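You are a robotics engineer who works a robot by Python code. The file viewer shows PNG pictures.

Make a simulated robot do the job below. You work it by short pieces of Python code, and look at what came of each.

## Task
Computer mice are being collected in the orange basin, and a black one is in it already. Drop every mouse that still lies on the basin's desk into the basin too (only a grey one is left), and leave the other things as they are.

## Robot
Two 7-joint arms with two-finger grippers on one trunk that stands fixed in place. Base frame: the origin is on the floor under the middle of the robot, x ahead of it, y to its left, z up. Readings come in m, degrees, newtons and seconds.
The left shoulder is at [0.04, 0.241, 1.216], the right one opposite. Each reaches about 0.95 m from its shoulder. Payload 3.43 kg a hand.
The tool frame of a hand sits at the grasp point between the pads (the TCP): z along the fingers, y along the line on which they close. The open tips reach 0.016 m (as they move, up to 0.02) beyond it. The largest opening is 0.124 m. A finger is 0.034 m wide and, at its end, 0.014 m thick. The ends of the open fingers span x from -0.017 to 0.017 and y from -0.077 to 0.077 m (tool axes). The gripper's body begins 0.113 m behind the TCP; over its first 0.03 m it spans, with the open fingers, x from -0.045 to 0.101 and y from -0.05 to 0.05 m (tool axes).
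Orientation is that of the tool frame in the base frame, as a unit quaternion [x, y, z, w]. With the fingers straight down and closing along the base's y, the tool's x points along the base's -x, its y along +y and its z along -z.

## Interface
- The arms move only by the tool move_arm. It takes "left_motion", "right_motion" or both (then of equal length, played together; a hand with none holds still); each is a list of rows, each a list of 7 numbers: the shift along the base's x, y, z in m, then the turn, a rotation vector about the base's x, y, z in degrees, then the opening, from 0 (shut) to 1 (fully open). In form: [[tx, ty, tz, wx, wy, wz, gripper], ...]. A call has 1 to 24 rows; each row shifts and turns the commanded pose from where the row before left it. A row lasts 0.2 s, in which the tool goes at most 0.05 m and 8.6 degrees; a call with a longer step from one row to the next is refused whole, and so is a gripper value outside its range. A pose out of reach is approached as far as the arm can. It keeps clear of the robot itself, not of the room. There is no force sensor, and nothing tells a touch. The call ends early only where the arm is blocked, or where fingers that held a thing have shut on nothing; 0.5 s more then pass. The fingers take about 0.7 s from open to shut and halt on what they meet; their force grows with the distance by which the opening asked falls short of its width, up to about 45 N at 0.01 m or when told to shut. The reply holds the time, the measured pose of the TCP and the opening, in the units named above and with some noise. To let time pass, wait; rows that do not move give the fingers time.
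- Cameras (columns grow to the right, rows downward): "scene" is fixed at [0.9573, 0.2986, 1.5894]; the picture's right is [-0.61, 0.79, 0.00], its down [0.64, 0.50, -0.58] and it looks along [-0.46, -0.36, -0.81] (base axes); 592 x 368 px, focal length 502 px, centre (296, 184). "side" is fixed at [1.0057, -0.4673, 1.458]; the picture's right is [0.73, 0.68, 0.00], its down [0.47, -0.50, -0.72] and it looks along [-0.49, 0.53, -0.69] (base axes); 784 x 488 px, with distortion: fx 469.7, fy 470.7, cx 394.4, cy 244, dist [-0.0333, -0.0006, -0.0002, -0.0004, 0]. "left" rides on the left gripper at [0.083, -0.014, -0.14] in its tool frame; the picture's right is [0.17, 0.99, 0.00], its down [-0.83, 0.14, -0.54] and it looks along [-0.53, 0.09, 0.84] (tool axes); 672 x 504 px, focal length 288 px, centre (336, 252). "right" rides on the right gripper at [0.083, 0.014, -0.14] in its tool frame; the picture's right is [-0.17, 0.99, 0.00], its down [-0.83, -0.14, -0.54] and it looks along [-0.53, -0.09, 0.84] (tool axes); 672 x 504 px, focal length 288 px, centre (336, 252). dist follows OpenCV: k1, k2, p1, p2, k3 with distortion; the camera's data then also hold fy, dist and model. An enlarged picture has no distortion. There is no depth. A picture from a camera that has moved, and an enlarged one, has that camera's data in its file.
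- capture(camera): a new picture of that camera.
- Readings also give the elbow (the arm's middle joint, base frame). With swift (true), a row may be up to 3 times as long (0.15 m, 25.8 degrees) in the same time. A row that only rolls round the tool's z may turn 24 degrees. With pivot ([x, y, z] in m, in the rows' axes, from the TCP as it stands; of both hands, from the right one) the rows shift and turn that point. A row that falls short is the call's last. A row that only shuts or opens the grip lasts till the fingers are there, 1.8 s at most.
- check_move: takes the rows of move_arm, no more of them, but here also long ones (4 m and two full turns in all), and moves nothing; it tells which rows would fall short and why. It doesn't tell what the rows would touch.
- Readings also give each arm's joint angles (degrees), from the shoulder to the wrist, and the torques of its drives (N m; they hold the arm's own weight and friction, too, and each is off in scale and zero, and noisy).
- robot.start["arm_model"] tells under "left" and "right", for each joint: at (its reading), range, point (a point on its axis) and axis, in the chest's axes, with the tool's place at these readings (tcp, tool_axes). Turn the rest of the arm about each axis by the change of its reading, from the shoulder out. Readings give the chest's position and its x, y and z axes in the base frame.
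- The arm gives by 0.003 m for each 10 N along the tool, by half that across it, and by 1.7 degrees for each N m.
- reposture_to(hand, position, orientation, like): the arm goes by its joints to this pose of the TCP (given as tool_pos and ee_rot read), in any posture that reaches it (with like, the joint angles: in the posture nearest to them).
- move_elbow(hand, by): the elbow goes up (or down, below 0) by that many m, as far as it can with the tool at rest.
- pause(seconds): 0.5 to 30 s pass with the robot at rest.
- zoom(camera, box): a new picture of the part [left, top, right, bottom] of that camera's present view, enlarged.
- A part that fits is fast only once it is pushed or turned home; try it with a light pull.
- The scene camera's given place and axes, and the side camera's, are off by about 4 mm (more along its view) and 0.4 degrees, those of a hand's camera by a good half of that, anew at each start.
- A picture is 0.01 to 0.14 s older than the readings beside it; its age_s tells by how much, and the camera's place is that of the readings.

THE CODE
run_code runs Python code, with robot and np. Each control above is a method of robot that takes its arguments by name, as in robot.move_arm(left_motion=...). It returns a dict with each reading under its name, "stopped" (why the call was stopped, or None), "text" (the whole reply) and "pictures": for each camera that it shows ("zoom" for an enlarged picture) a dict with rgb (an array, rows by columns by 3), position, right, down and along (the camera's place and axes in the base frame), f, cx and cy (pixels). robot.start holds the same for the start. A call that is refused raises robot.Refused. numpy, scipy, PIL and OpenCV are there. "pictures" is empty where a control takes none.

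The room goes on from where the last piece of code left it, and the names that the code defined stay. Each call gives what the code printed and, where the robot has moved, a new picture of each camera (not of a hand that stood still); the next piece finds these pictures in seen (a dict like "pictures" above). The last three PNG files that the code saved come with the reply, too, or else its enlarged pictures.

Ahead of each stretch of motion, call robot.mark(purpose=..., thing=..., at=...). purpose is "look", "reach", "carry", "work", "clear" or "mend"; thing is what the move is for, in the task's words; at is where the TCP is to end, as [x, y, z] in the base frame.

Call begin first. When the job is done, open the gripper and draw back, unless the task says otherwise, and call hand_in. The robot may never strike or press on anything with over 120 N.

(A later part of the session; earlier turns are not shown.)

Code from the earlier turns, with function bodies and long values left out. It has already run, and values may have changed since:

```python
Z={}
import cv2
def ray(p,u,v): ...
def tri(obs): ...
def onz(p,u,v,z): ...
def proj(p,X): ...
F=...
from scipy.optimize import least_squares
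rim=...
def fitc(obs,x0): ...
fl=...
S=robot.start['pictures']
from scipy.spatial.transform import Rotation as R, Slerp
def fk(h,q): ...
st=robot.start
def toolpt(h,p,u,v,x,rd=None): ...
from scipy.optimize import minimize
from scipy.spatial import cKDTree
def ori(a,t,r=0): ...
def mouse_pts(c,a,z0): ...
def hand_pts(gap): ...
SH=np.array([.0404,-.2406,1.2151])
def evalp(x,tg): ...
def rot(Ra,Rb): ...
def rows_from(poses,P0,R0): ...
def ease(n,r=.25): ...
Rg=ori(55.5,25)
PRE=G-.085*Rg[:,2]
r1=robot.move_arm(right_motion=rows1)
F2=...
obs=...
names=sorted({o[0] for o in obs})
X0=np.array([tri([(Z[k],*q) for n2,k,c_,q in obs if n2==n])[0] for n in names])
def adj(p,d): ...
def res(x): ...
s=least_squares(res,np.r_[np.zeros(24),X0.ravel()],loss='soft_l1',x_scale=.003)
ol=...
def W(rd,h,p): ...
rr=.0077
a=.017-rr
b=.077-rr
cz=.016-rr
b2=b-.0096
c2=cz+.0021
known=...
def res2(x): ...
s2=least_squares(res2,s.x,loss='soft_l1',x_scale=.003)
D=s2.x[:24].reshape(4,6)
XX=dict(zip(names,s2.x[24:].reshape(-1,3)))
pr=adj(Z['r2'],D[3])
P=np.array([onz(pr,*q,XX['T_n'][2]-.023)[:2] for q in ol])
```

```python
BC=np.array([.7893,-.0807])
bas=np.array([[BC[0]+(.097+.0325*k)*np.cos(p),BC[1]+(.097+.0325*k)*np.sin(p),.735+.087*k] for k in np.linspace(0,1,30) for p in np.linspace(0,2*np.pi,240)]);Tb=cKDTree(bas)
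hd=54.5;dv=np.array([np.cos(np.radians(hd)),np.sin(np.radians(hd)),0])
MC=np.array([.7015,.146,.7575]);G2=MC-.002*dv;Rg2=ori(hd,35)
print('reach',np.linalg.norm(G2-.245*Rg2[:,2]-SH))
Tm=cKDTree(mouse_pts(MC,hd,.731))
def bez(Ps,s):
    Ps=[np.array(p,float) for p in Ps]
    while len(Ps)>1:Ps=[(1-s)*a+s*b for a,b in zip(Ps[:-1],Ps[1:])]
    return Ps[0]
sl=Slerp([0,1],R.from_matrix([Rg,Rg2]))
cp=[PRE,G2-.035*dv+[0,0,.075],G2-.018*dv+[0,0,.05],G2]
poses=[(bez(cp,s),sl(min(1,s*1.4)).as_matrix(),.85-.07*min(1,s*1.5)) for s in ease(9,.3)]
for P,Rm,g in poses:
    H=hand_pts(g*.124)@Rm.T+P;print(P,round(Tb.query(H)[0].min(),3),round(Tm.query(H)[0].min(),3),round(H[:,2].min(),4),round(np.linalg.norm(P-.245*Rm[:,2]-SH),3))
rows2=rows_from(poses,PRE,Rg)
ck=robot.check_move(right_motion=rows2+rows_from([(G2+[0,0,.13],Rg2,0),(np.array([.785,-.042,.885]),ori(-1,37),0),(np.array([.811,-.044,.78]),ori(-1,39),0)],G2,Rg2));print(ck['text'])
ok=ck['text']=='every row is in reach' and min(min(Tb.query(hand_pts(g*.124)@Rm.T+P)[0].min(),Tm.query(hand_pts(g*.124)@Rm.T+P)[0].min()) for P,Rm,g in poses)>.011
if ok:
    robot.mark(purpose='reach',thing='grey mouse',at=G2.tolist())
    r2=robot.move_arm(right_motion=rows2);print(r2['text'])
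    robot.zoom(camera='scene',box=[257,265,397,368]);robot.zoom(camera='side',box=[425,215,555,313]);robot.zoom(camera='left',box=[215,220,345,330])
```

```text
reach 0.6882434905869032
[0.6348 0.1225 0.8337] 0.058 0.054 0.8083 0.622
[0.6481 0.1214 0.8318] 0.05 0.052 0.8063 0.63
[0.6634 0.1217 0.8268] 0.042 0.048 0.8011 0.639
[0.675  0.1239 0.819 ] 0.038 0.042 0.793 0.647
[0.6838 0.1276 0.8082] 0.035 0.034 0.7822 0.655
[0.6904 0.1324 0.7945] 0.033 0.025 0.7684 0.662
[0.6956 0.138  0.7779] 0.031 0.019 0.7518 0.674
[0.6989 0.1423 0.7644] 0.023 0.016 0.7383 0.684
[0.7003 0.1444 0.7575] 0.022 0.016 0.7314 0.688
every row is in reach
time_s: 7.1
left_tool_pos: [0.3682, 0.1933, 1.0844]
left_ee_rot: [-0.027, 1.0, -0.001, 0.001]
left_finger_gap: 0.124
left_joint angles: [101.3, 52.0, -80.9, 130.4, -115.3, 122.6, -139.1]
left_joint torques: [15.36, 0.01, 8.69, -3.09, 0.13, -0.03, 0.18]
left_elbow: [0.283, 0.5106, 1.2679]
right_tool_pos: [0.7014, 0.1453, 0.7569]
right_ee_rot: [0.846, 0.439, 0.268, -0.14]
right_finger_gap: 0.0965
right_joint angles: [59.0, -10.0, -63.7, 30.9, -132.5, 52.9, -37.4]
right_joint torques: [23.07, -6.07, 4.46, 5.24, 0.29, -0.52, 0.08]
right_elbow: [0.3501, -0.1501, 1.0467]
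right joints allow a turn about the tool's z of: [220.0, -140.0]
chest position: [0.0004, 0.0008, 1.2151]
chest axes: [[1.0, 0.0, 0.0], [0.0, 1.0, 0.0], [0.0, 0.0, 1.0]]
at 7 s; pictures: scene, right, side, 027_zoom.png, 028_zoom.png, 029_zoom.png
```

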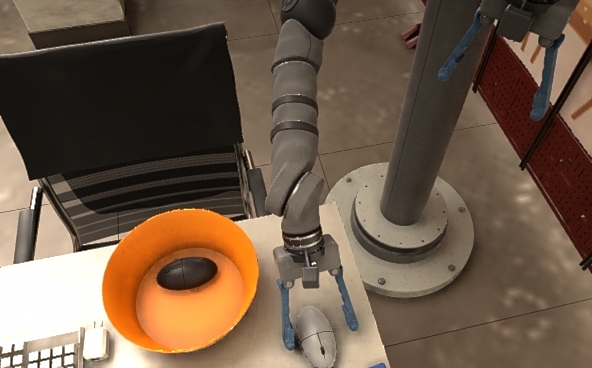

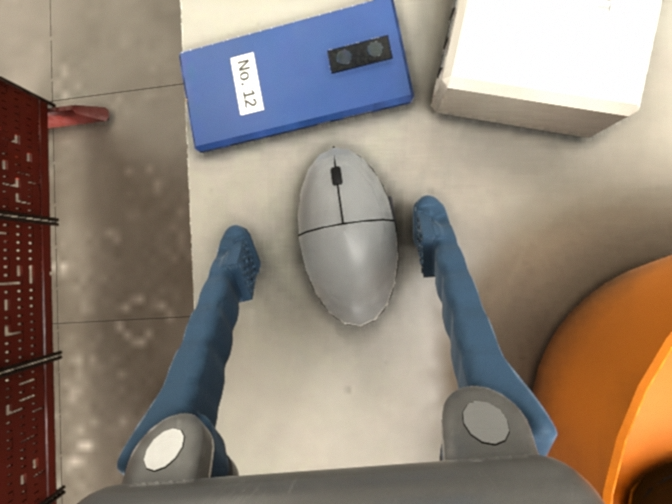

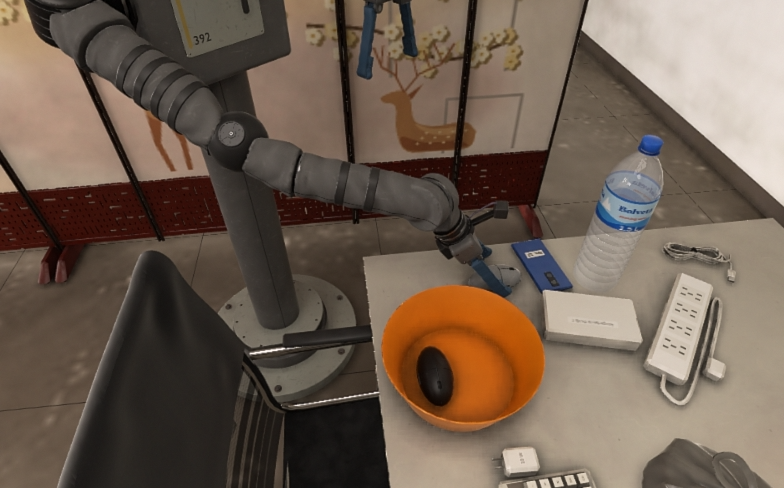

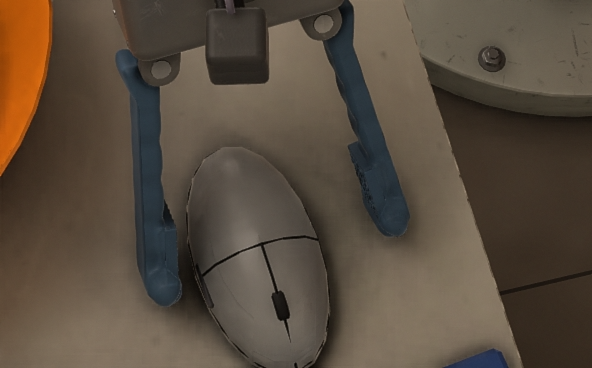

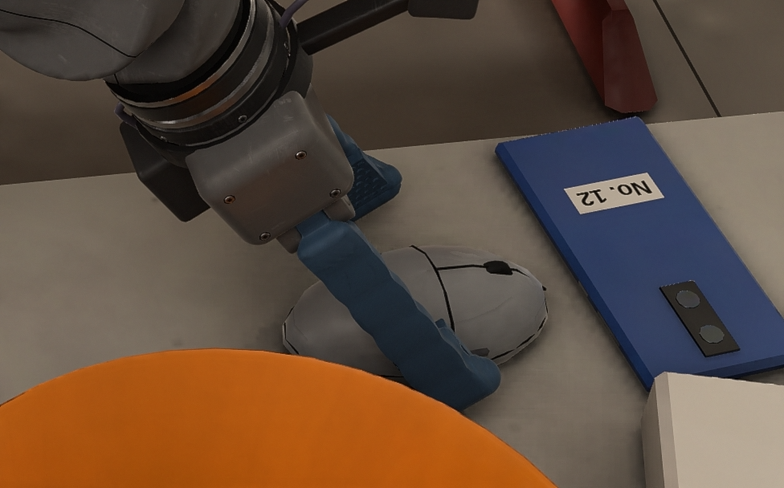

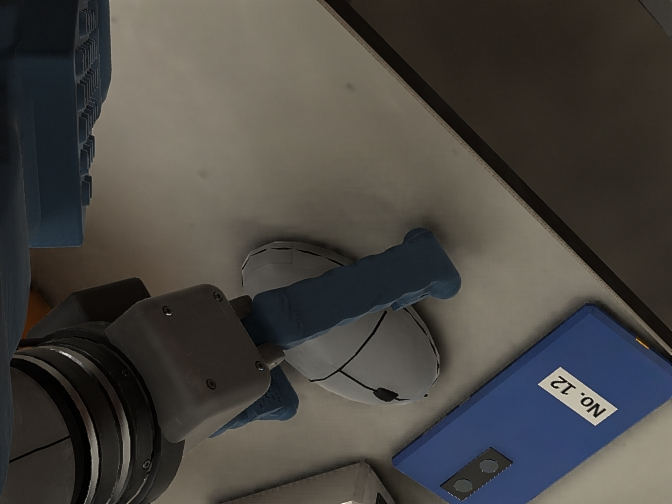

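```python
p=seen['right'];print(onz(adj(p,D[3]),343,223,.7683),XX['T_n'])
z=robot.zoom(camera='right',box=[210,130,470,340]);Z['r3']=z['pictures']['zoom'];pr3=adj(Z['r3'],D[3])
print('old T would be at',proj(pr3,XX['T_n']),'s2',proj(adj(p,D[3]),XX['s2']))
Z['s3']=robot.zoom(camera='scene',box=[267,285,377,368])['pictures']['zoom']
```

```text
[0.7148 0.1505 0.7683] [0.7043 0.1499 0.7683]
old T would be at [310.0781 258.0401] s2 [349.2718 392.5443]
at 7 s; pictures: 031_zoom.png, 032_zoom.png
```

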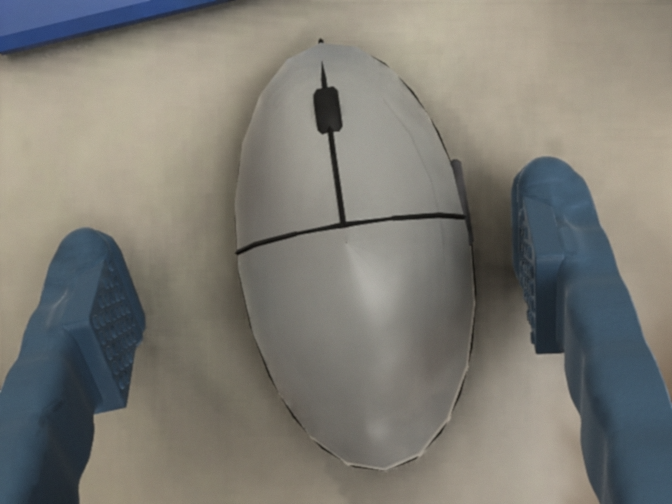

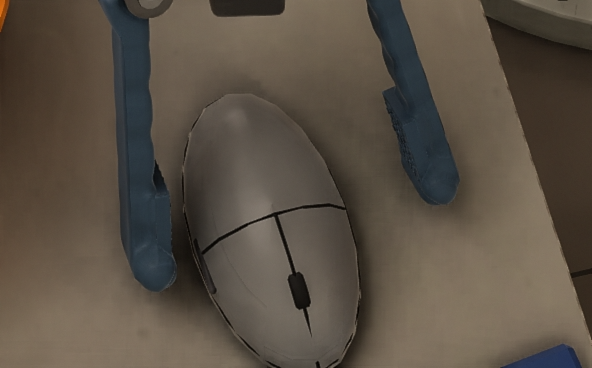

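```python
for n,a_,b_ in [('T',(276,214),(343,224)),('wheel',(300,291),(328,109)),('seamR',(203,254),(466,217)),('seamL',(345,208),(237,252))]:
    X,e=tri([(adj(Z['s3'],D[0]),*a_),(pr3,*b_)]);print(n,X,e,X-XX[n+'_n'])
print('scene only',onz(Z['s3'],276,214,.768)-onz(Z['s2'],296,193,.768))
print(robot.pause(seconds=.5)['time_s'])
z2=robot.zoom(camera='right',box=[210,130,470,340])['pictures']['zoom']
g=lambda p:cv2.cvtColor(p['rgb'],cv2.COLOR_RGB2GRAY)
m=cv2.matchTemplate(g(z2),g(Z['r3'])[70:270,260:430],cv2.TM_CCOEFF_NORMED);print(cv2.minMaxLoc(m))
```

```text
T [0.715  0.1496 0.7706] [0.0006, 0.0006] [ 0.0107 -0.0003  0.0022]
wheel [0.7308 0.1723 0.7637] [0.0005, 0.0005] [ 0.0109 -0.0001  0.0004]
seamR [0.7384 0.1332 0.7503] [0.0005, 0.0005] [0.0107 0.0001 0.0001]
seamL [0.6921 0.1655 0.7529] [0.0002, 0.0002] [ 0.0106 -0.0007 -0.0002]
scene only [ 0.0111 -0.0012  0.    ]
7.6
(-0.26216021180152893, 0.9940873980522156, (361, 152), (260, 72))
at 8 s; pictures: scene, side, 034_zoom.png
```

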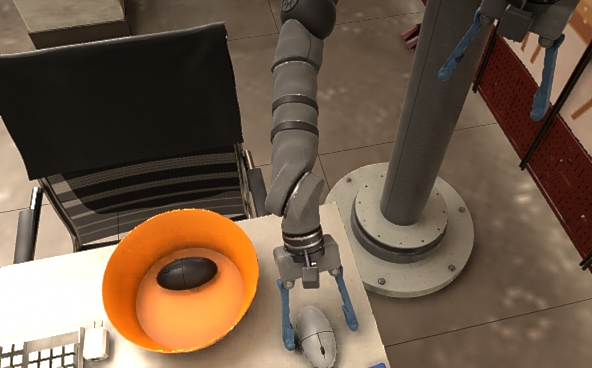

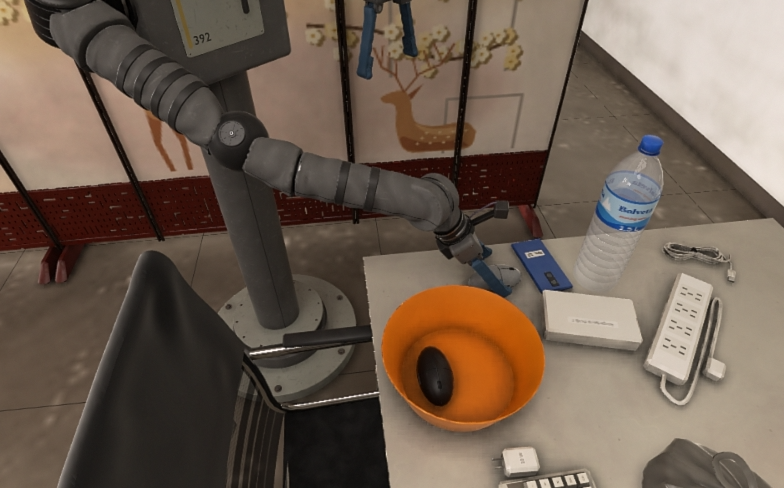

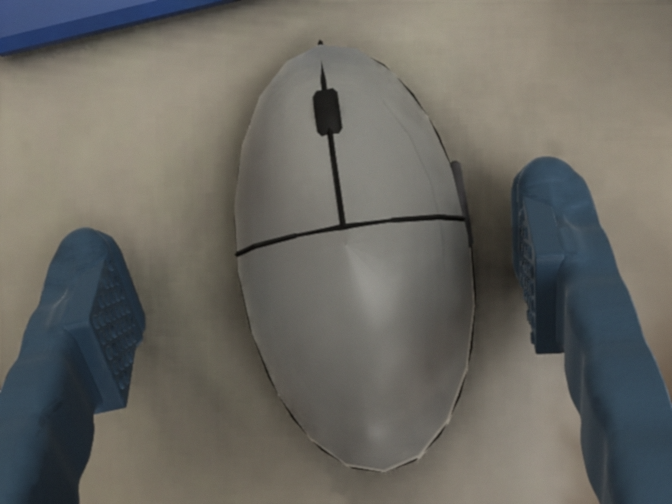

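```python
G3=G2+[.0102,-.0006,0];Rg3=ori(hd,36.5)
print(np.linalg.norm(G3-.245*Rg3[:,2]-SH),Tb.query(hand_pts(.085)@Rg3.T+G3)[0].min())
poses=[((G2+G3)/2,ori(hd,35.75),.75),(G3,Rg3,.68),(G3,Rg3,.55),(G3,Rg3,.38)]
rows3=rows_from(poses,G2,Rg2)
ck=robot.check_move(right_motion=rows3)['text'];print(ck)
if ck=='every row is in reach':
    robot.mark(purpose='reach',thing='grey mouse',at=G3.tolist())
    r3=robot.move_arm(right_motion=rows3);print(r3['text'])
    Z['r4']=robot.zoom(camera='right',box=[210,130,470,340])['pictures']['zoom']
    robot.zoom(camera='scene',box=[257,265,397,368]);robot.zoom(camera='left',box=[215,220,345,330])
```

```text
0.6938135914960768 0.013873407091193158
every row is in reach
time_s: 9.4
left_tool_pos: [0.3682, 0.1933, 1.0844]
left_ee_rot: [-0.027, 1.0, -0.001, 0.001]
left_finger_gap: 0.124
left_joint angles: [101.3, 52.0, -80.9, 130.4, -115.3, 122.6, -139.1]
left_joint torques: [15.26, -0.13, 8.86, -3.14, 0.14, 0.0, 0.16]
left_elbow: [0.283, 0.5106, 1.2679]
right_tool_pos: [0.7116, 0.1436, 0.7565]
right_ee_rot: [0.843, 0.438, 0.277, -0.142]
right_finger_gap: 0.0594
right_joint angles: [59.7, -11.8, -61.8, 25.9, -129.8, 50.7, -41.6]
right_joint torques: [22.82, -6.18, 3.82, 5.5, 0.33, -0.43, 0.12]
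right_elbow: [0.3533, -0.137, 1.0482]
right joints allow a turn about the tool's z of: [220.0, -130.0]
chest position: [0.0004, 0.0007, 1.2151]
chest axes: [[1.0, 0.0, 0.0], [0.0, 1.0, 0.0], [0.0, 0.0, 1.0]]
at 9 s; pictures: scene, right, side, 038_zoom.png, 039_zoom.png, 040_zoom.png
```

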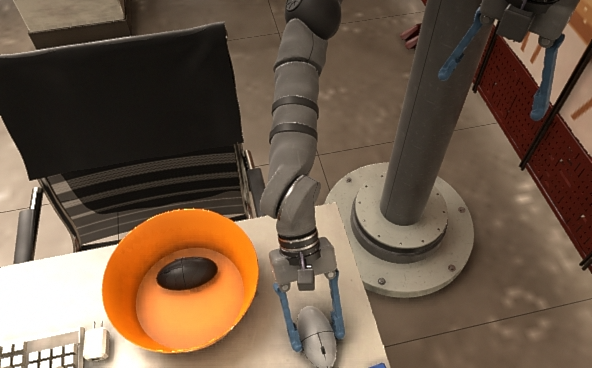

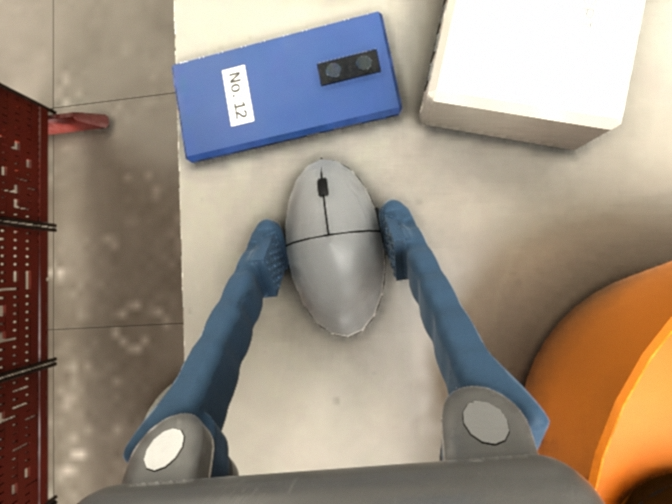

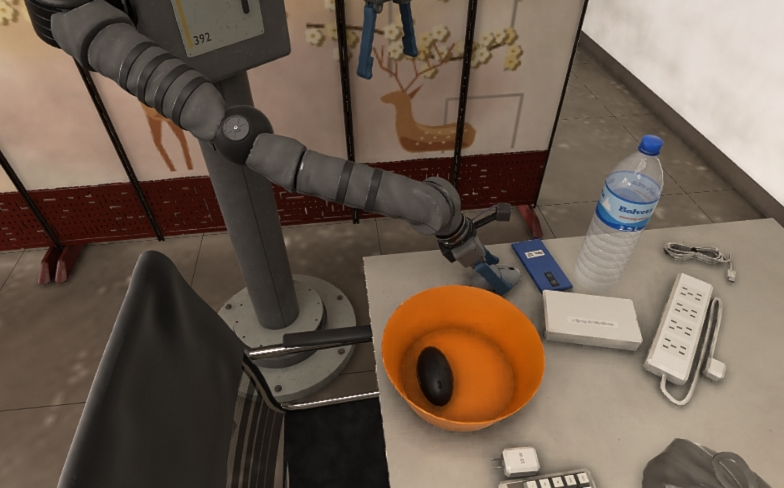

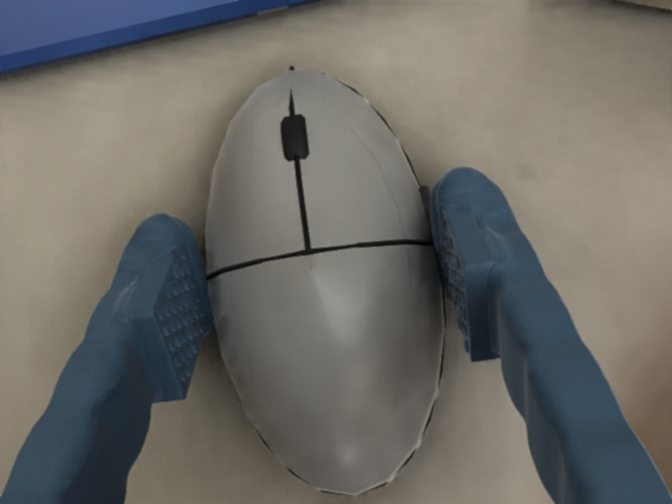

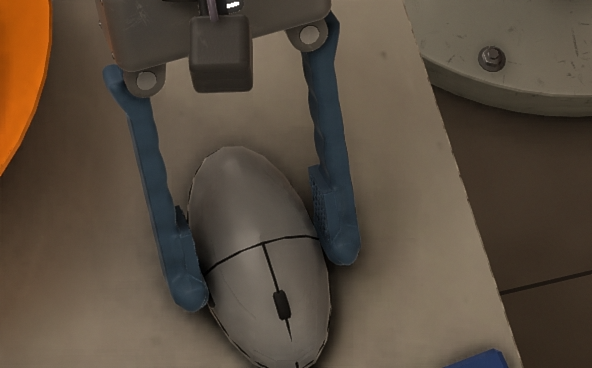

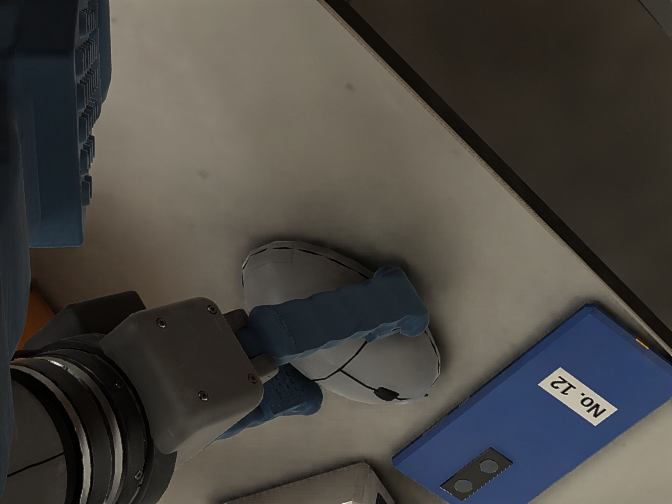

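```python
def hand_pts(gap):
    P=[]
    for z in np.linspace(-.12,.02,26):
        k=(z+.113)/.125
        yi=.036+(gap/2-.036)*k; yo=.057+(gap/2+.015-.057)*k
        for x in np.linspace(-.017,.017,5):
            for y in (yi,yo,-yi,-yo):P.append([x,y,z])
    for z in np.linspace(-.16,-.113,8):
        for y in np.linspace(-.051,.051,15):P+=[[-.025,y,z],[.025,y,z]]
        for x in np.linspace(-.025,.025,7):P+= [[x,.051,z],[x,-.051,z]]
        for y in np.linspace(-.02,.02,7):P.append([-.045,y,z])
    for z in np.linspace(-.26,-.16,12):
        for ph in np.linspace(0,6.28,30):P.append([.048*np.cos(ph),.048*np.sin(ph),z])
    return np.array(P)
for k,qs in {'bsa':[(202,181),(210,160),(232,141),(262,134),(300,135),(325,144),(335,162),(322,183),(297,198),(266,205),(235,204),(211,195)]}.items():
    P=np.array([onz(Z[k],*q,0.753)[:2] for q in qs]);print(cv2.fitEllipse((P*1000).astype(np.float32)))
P=np.array([onz(Z['bda'],*q,0.753)[:2] for q in [(218,261),(199,277),(192,310),(199,350),(220,387),(248,402),(270,388),(279,350),(272,310),(250,273)]]);print(cv2.fitEllipse((P*1000).astype(np.float32)))
blk=mouse_pts([.763,-.110],-38,.735);Tk=cKDTree(blk);Tk2=cKDTree(blk[:,:2])
Pm=np.array(r3['right_tool_pos']);Rm3=R.from_quat(r3['right_ee_rot']).as_matrix()
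M=(mouse_pts([.7122,.1457],hd,.731)-Pm)@Rm3
HP=hand_pts(.078)
def evalp(x):
    Rr=ori(x[3]*100,x[4]*100);P=x[:3]
    H=HP@Rr.T+P;Mw=M@Rr.T+P
    return dict(reach=np.linalg.norm(P-.245*Rr[:,2]-SH),hb=Tb.query(H)[0].min(),hk=Tk.query(H)[0].min(),mb=Tb.query(Mw)[0].min(),mk=Tk2.query(Mw[:,:2])[0].min(),low=Mw[:,2].min()-.735,rad=np.linalg.norm(Mw[:,:2]-BC,axis=1).max())
def cons(x):
    e=evalp(x);return np.array([.694-e['reach'],e['hb']-.009,e['hk']-.006,e['mb']-.007,e['mk']-.004,e['low']-.003,.095-e['rad'],.46-x[4]])*100
for x0 in [[.81,-.04,.79,0,.38],[.815,-.05,.78,.08,.40],[.81,-.04,.78,-.1,.42]]:
    s=minimize(lambda x:x[2]*100,x0,constraints={'type':'ineq','fun':cons},method='COBYLA',options={'rhobeg':.005,'maxiter':1500})
    print(s.x,{k:round(float(v),4) for k,v in evalp(s.x).items()})
```

```text
((765.044921875, -108.17538452148438), (66.55390167236328, 110.91153717041016), 44.22893524169922)
((767.96728515625, -115.35115814208984), (59.57155990600586, 114.46385955810547), 50.44126892089844)
[ 0.8165 -0.0515  0.7665  0.067   0.3983] {'reach': 0.694, 'hb': 0.009, 'hk': 0.006, 'mb': 0.0081, 'mk': 0.004, 'low': 0.003, 'rad': 0.0945}
[ 0.8164 -0.0515  0.7666  0.067   0.3983] {'reach': 0.694, 'hb': 0.009, 'hk': 0.006, 'mb': 0.0081, 'mk': 0.004, 'low': 0.003, 'rad': 0.0945}
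[ 0.8155 -0.0508  0.7665  0.0728  0.3963] {'reach': 0.6935, 'hb': 0.009, 'hk': 0.006, 'mb': 0.0085, 'mk': 0.004, 'low': 0.0032, 'rad': 0.0941}
at 9 s; pictures: none, as the robot has not moved
```

```python
blk=mouse_pts([.7665,-.112],-42,.735);Tk=cKDTree(blk);Tk2=cKDTree(blk[:,:2])
REL=np.array([.8145,-.049,.771]);Rr=ori(5,40);print(evalp(np.r_[REL,.05,.40]))
HOV=np.array([.809,-.048,.85])
cp=[G3,G3+[-.008,0,.17],np.array([.795,-.045,.955]),HOV]
ss=np.linspace(0,1,400);Pc=np.array([bez(cp,s) for s in ss]);L=np.r_[0,np.cumsum(np.linalg.norm(np.diff(Pc,axis=0),axis=1))]
sl=Slerp([0,1],R.from_matrix([Rg3,Rr]))
sm=lambda u:(lambda w:w*w*(3-2*w))(float(np.clip(u,0,1)))
poses=[(bez(cp,np.interp(e*L[-1],L,ss)),sl(sm((e-.1)/.85)).as_matrix(),.38) for e in ease(16,.28)]
mn=1
for P,Rm,g_ in poses:
    a_,b_=Tb.query(HP@Rm.T+P)[0].min(),Tb.query(M@Rm.T+P)[0].min();mn=min(mn,a_,b_)
    print(P,round(a_,3),round(b_,3),round(np.linalg.norm(P-.245*Rm[:,2]-SH),3))
rows4=rows_from(poses,G3,Rg3);A=np.array(rows4);print(np.linalg.norm(A[:,:3],axis=1).max(),np.linalg.norm(A[:,3:6],axis=1).max())
ck=robot.check_move(right_motion=rows4+rows_from([(REL,Rr,.38)],HOV,Rr))['text'];print(ck)
if ck=='every row is in reach' and mn>.018:
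    robot.mark(purpose='carry',thing='grey mouse',at=REL.tolist())
    r4=robot.move_arm(right_motion=rows4);print(r4['text'])
    Z['r5']=robot.zoom(camera='right',box=[210,130,470,340])['pictures']['zoom']
    Z['bs2']=robot.zoom(camera='scene',box=[70,195,330,365])['pictures']['zoom']
    Z['bd2']=robot.zoom(camera='side',box=[340,235,660,440])['pictures']['zoom']
```

```text
{'reach': np.float64(0.6916256579655529), 'hb': np.float64(0.009294668934767353), 'hk': np.float64(0.007199870469521352), 'mb': np.float64(0.010628938011715095), 'mk': np.float64(0.00483282964256996), 'low': np.float64(0.007321499488655792), 'rad': np.float64(0.09359463764634744)}
[0.7103 0.1437 0.7645] 0.025 0.089 0.691
[0.71   0.1429 0.7774] 0.029 0.084 0.686
[0.7105 0.1402 0.7962] 0.034 0.075 0.679
[0.7125 0.1338 0.8202] 0.037 0.062 0.669
[0.7168 0.1231 0.8443] 0.036 0.05 0.657
[0.7231 0.1086 0.8658] 0.029 0.042 0.646
[0.7313 0.0907 0.8839] 0.036 0.041 0.636
[0.7411 0.0701 0.8978] 0.051 0.049 0.629
[0.7522 0.0477 0.9073] 0.069 0.058 0.626
[0.7642 0.0243 0.9116] 0.065 0.062 0.627
[0.7767 0.0008 0.91  ] 0.062 0.064 0.631
[ 0.7891 -0.0211  0.9012] 0.055 0.066 0.638
[ 0.7993 -0.0374  0.8855] 0.049 0.06 0.647
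[ 0.8052 -0.045   0.8693] 0.045 0.052 0.654
[ 0.8079 -0.0475  0.8569] 0.042 0.045 0.659
[ 0.809 -0.048  0.85 ] 0.039 0.042 0.662
0.02672305739007281 6.828726509474369
every row is in reach
time_s: 13.1
left_tool_pos: [0.3682, 0.1932, 1.0844]
left_ee_rot: [-0.027, 1.0, -0.001, 0.001]
left_finger_gap: 0.124
left_joint angles: [101.3, 52.0, -81.0, 130.4, -115.3, 122.6, -139.1]
left_joint torques: [14.85, -0.13, 8.86, -2.85, 0.14, -0.05, 0.14]
left_elbow: [0.283, 0.5106, 1.2679]
right_tool_pos: [0.8099, -0.0461, 0.849]
right_ee_rot: [0.939, 0.045, 0.341, -0.013]
right_finger_gap: 0.0594
right_joint angles: [73.8, 7.1, -89.9, 48.1, -147.2, 57.0, 36.4]
right_joint torques: [25.35, -2.38, 7.3, 0.81, -0.52, -0.65, 0.16]
right_elbow: [0.3941, -0.2572, 1.1141]
right joints allow a turn about the tool's z of: [140.0, -230.0]
chest position: [0.0004, 0.0007, 1.2151]
chest axes: [[1.0, 0.0, 0.0], [0.0, 1.0, 0.0], [0.0, 0.0, 1.0]]
at 13 s; pictures: scene, right, side, 044_zoom.png, 045_zoom.png, 046_zoom.png
```

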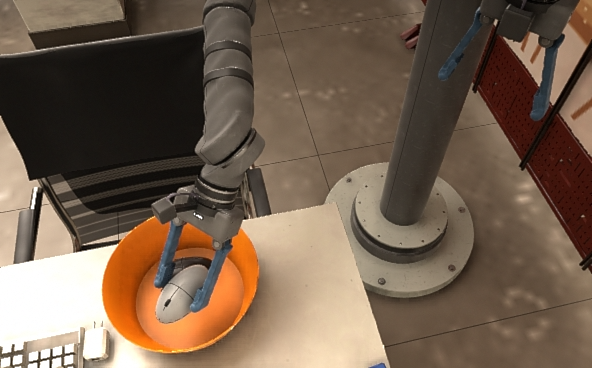

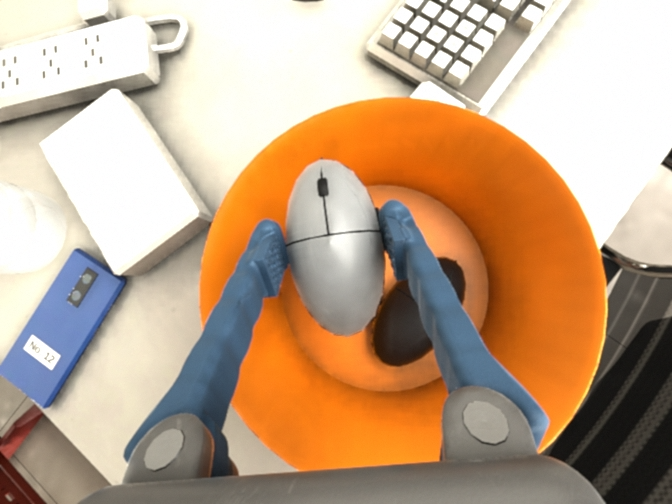

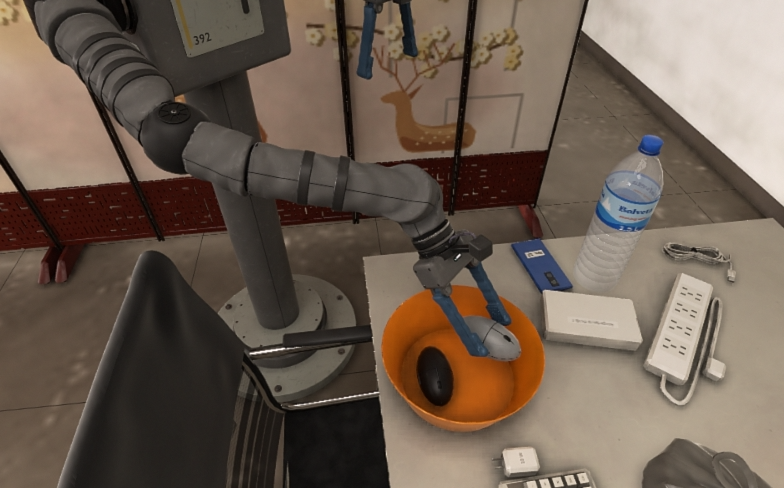

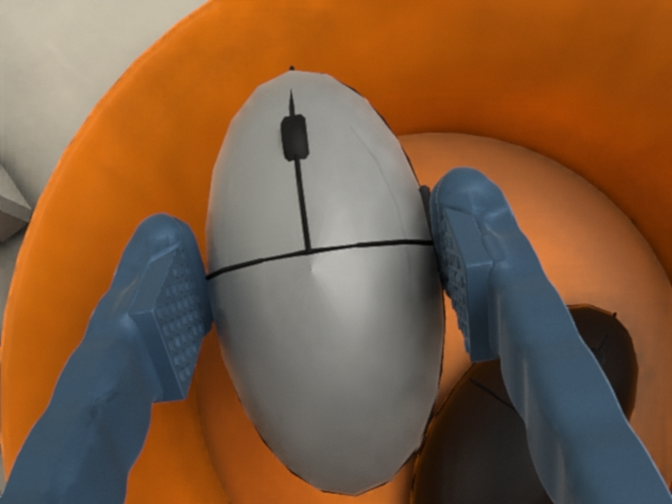

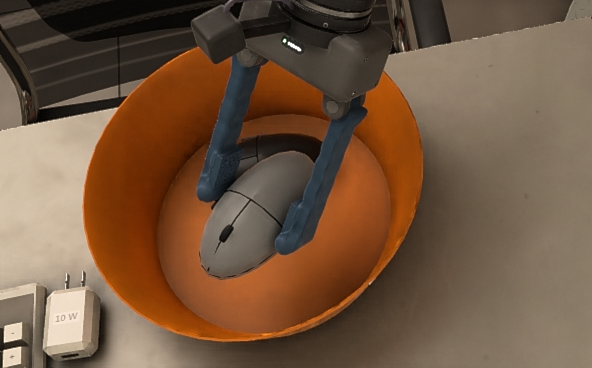

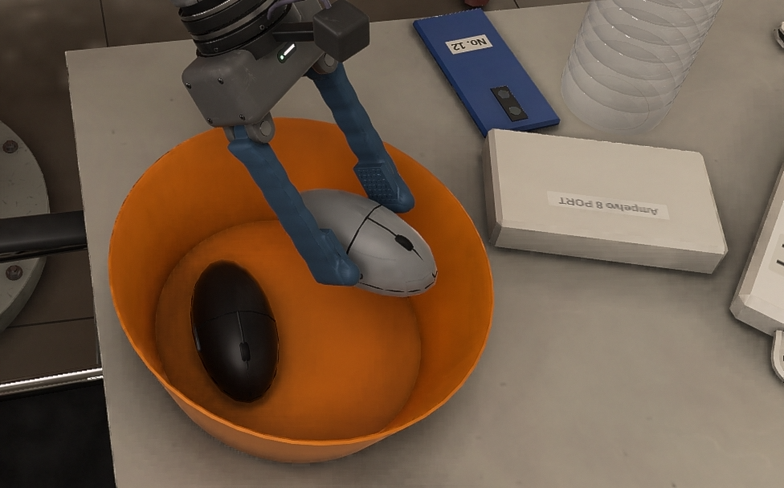

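```python
ph=adj(seen['right'],D[3])
e_=[np.linalg.norm(onz(ph,*q,.8206)[:2]-BC)-.1292 for q in [(200,280),(235,182),(310,117),(395,97),(500,126),(570,192),(607,300),(585,398),(250,430)]];print(np.round(e_,4))
print([onz(ph,*q,.75)[:2] for q in [(373,330),(392,290),(385,362),(410,362),(455,261),(464,290)]])
if np.abs(e_).max()<.005:
    poses=[(HOV+(REL-HOV)*e,Rr,.38) for e in ease(6,.35)]
    robot.mark(purpose='carry',thing='grey mouse',at=REL.tolist())
    r5=robot.move_arm(right_motion=rows_from(poses,HOV,Rr));print(r5['text'])
    robot.zoom(camera='scene',box=[70,195,330,365]);robot.zoom(camera='side',box=[340,235,660,440])
```

```text
[-0.0001 -0.0006 -0.0003 -0.0007 -0.0025 -0.0032 -0.0018 -0.0012 -0.0001]
[array([ 0.7498, -0.0696]), array([ 0.7837, -0.0879]), array([ 0.7228, -0.0784]), array([ 0.7226, -0.0994]), array([ 0.8068, -0.1436]), array([ 0.7815, -0.149 ])]
time_s: 14.8
left_tool_pos: [0.3682, 0.1933, 1.0844]
left_ee_rot: [-0.027, 1.0, -0.001, 0.001]
left_finger_gap: 0.124
left_joint angles: [101.3, 52.0, -81.0, 130.4, -115.3, 122.6, -139.1]
left_joint torques: [14.75, 0.09, 8.91, -3.21, 0.22, -0.15, 0.08]
left_elbow: [0.283, 0.5106, 1.2679]
right_tool_pos: [0.8157, -0.0473, 0.7724]
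right_ee_rot: [0.938, 0.043, 0.343, -0.014]
right_finger_gap: 0.0594
right_joint angles: [66.7, -1.4, -87.3, 28.6, -144.2, 43.9, 32.7]
right_joint torques: [25.07, -3.36, 4.71, 1.23, -0.3, -0.66, 0.14]
right_elbow: [0.3761, -0.2005, 1.073]
right joints allow a turn about the tool's z of: [150.0, -210.0]
chest position: [0.0005, 0.0007, 1.2151]
chest axes: [[1.0, 0.0, 0.0], [0.0, 1.0, 0.0], [0.0, 0.0, 1.0]]
at 15 s; pictures: scene, right, side, 049_zoom.png, 050_zoom.png
```

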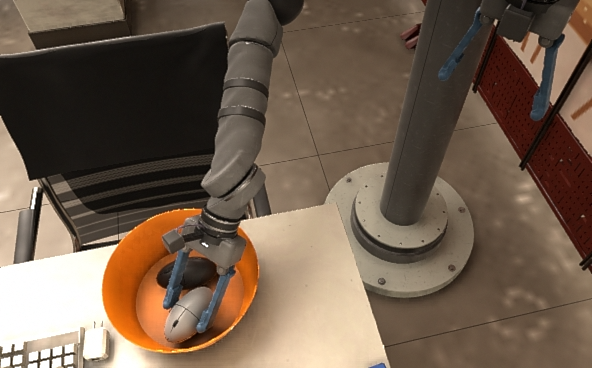

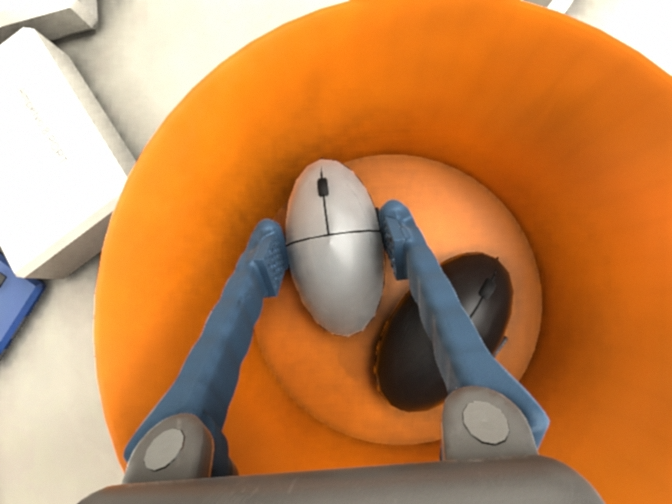

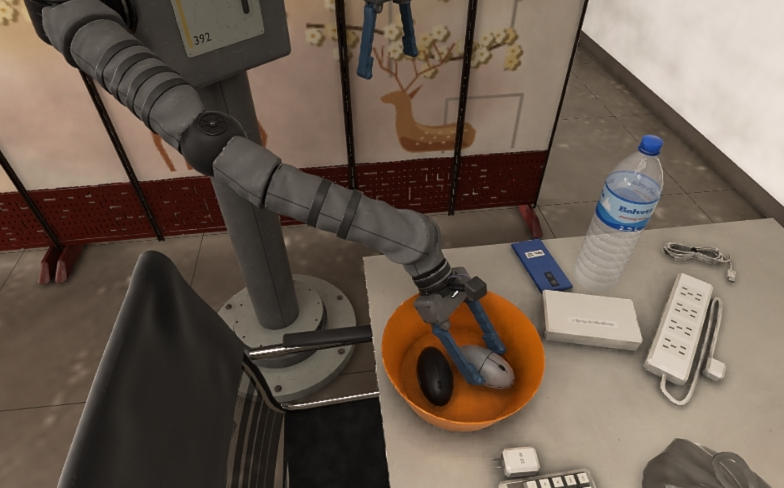

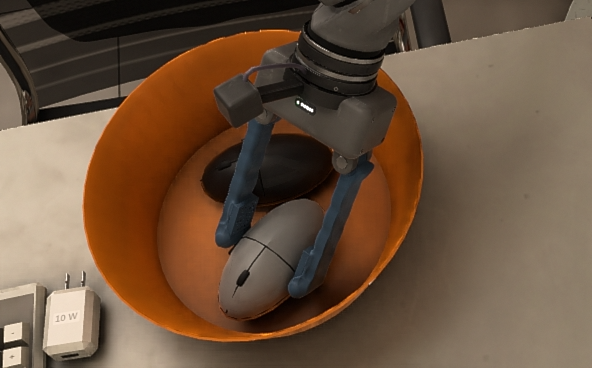

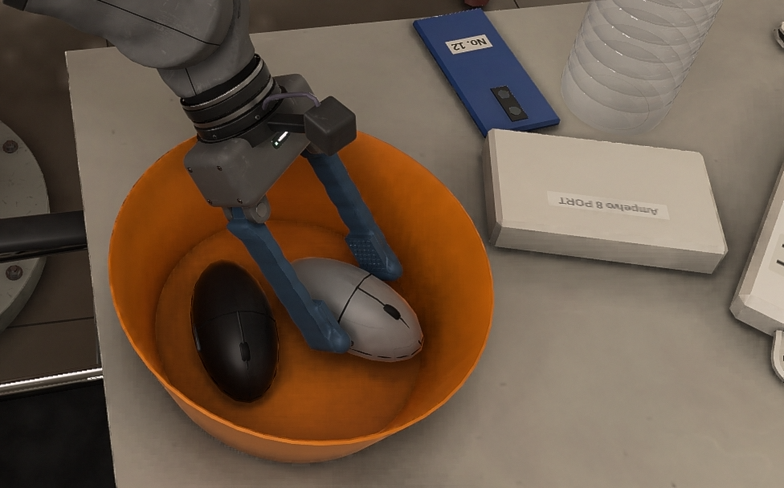

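```python
END=np.array([.68,-.065,.98]);Re=ori(5,25)
cp=[REL,REL+[-.012,-.002,.15],END];sl=Slerp([0,1],R.from_matrix([Rr,Re]))
poses=[(REL,Rr,.62)]+[(bez(cp,e),sl(sm((e-.15)/.85)).as_matrix(),.62+.38*sm((e-.35)/.5)) for e in ease(11,.3)]
print([round(Tb.query(hand_pts(g_*.124)@Rm.T+P)[0].min(),3) for P,Rm,g_ in poses])
rows6=rows_from(poses,REL,Rr)
ck=robot.check_move(right_motion=rows6)['text'];print(ck)
if ck=='every row is in reach':
    robot.mark(purpose='clear',thing='grey mouse',at=END.tolist())
    r6=robot.move_arm(right_motion=rows6);print(r6['text'])
    robot.zoom(camera='scene',box=[70,195,330,365]);robot.zoom(camera='side',box=[340,235,660,440])
```

```text
[np.float64(0.01), np.float64(0.014), np.float64(0.022), np.float64(0.035), np.float64(0.048), np.float64(0.059), np.float64(0.072), np.float64(0.087), np.float64(0.104), np.float64(0.119), np.float64(0.129), np.float64(0.133)]
every row is in reach
time_s: 18.1
left_tool_pos: [0.3681, 0.1933, 1.0844]
left_ee_rot: [-0.027, 1.0, -0.001, 0.0]
left_finger_gap: 0.124
left_joint angles: [101.3, 52.0, -80.9, 130.4, -115.2, 122.6, -139.1]
left_joint torques: [15.73, -0.85, 8.49, -2.92, 0.1, 0.06, 0.16]
left_elbow: [0.283, 0.5106, 1.2679]
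right_tool_pos: [0.6788, -0.0629, 0.9805]
right_ee_rot: [0.975, 0.042, 0.218, -0.008]
right_finger_gap: 0.1222
right_joint angles: [90.2, 22.2, -92.4, 84.0, -137.4, 88.7, 34.2]
right_joint torques: [23.7, -0.86, 9.71, -0.71, -0.26, -0.23, 0.12]
right_elbow: [0.3931, -0.3499, 1.2151]
right joints allow a turn about the tool's z of: [150.0, -220.0]
chest position: [0.0004, 0.0007, 1.2151]
chest axes: [[1.0, 0.0, 0.0], [0.0, 1.0, 0.0], [0.0, 0.0, 1.0]]
at 18 s; pictures: scene, right, side, 054_zoom.png, 055_zoom.png
```

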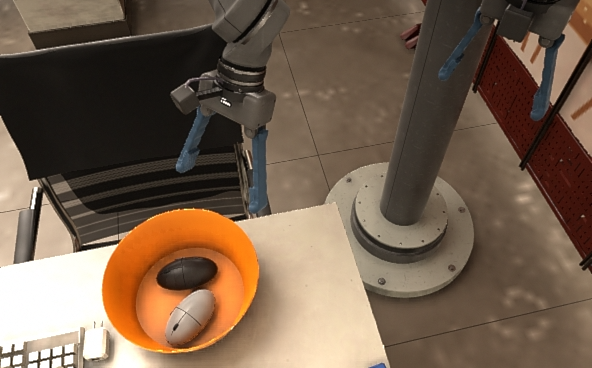

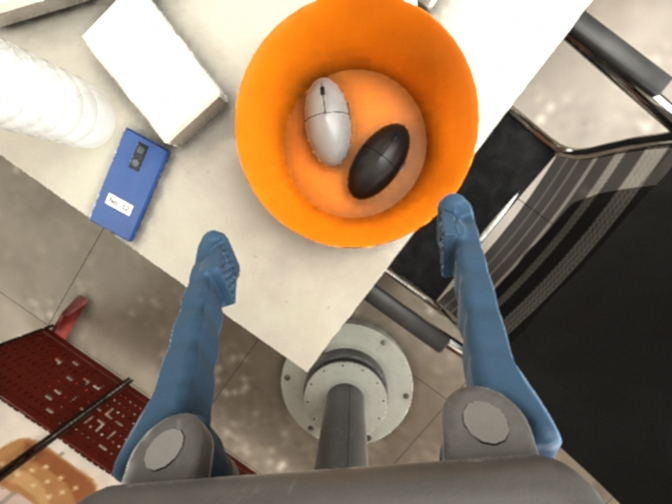

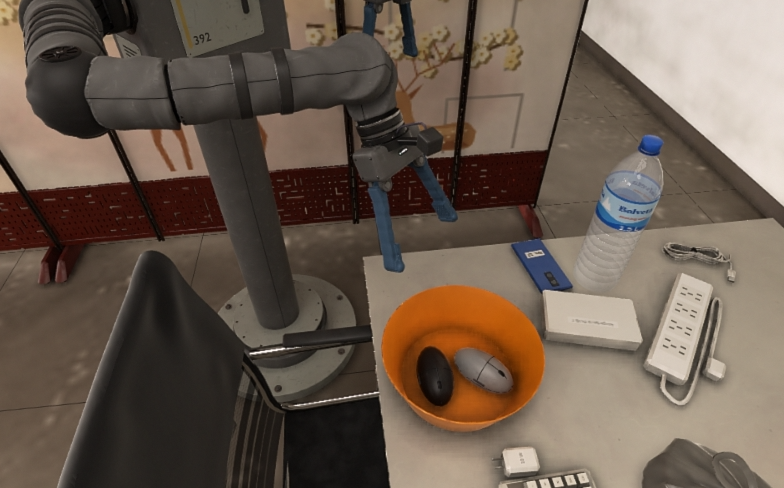

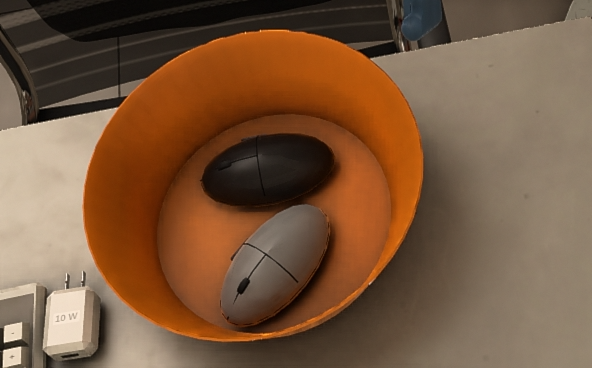

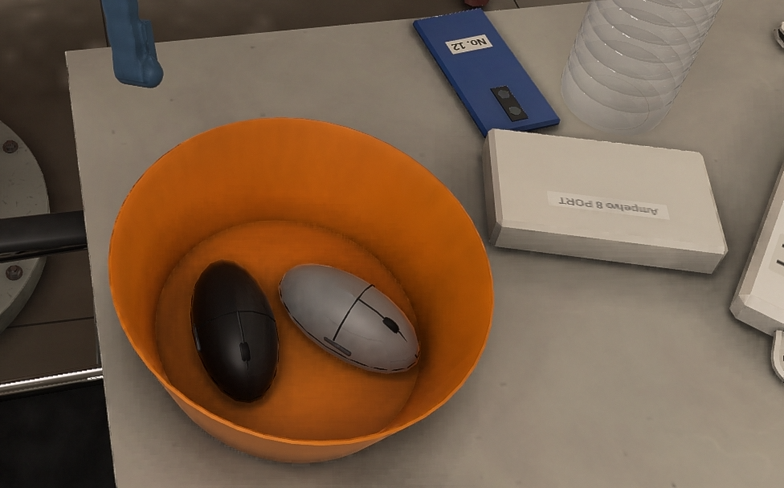

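```python
robot.zoom(camera='left',box=[235,360,425,480]);robot.zoom(camera='left',box=[0,350,170,504])
print(onz(S['left'],356,423,.74),onz(S['left'],391,445,.74),onz(S['left'],386,459,.74))
```

```text
[1.2143 0.4487 0.74  ] [1.3306 0.6062 0.74  ] [1.4378 0.6227 0.74  ]
at 18 s; pictures: 057_zoom.png, 058_zoom.png
```

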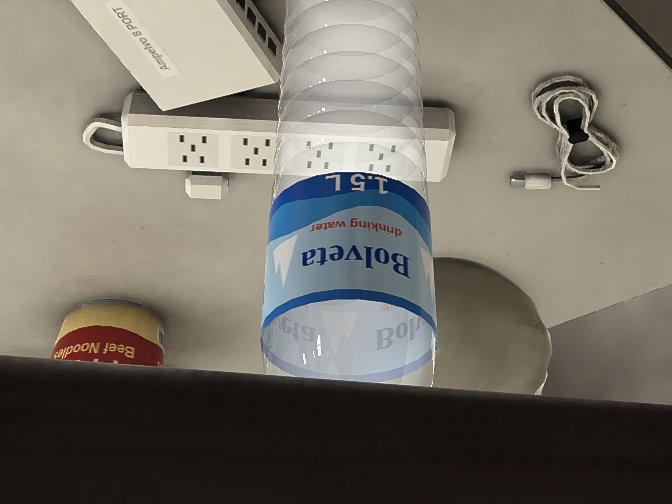

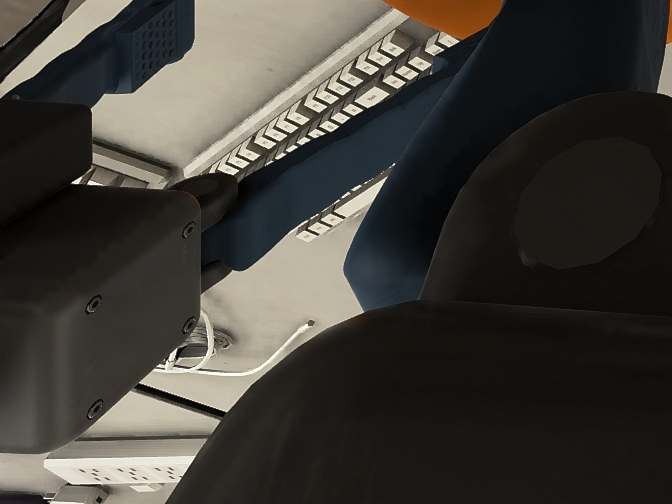

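Request:
hand_in()

```text
Handed in.
```

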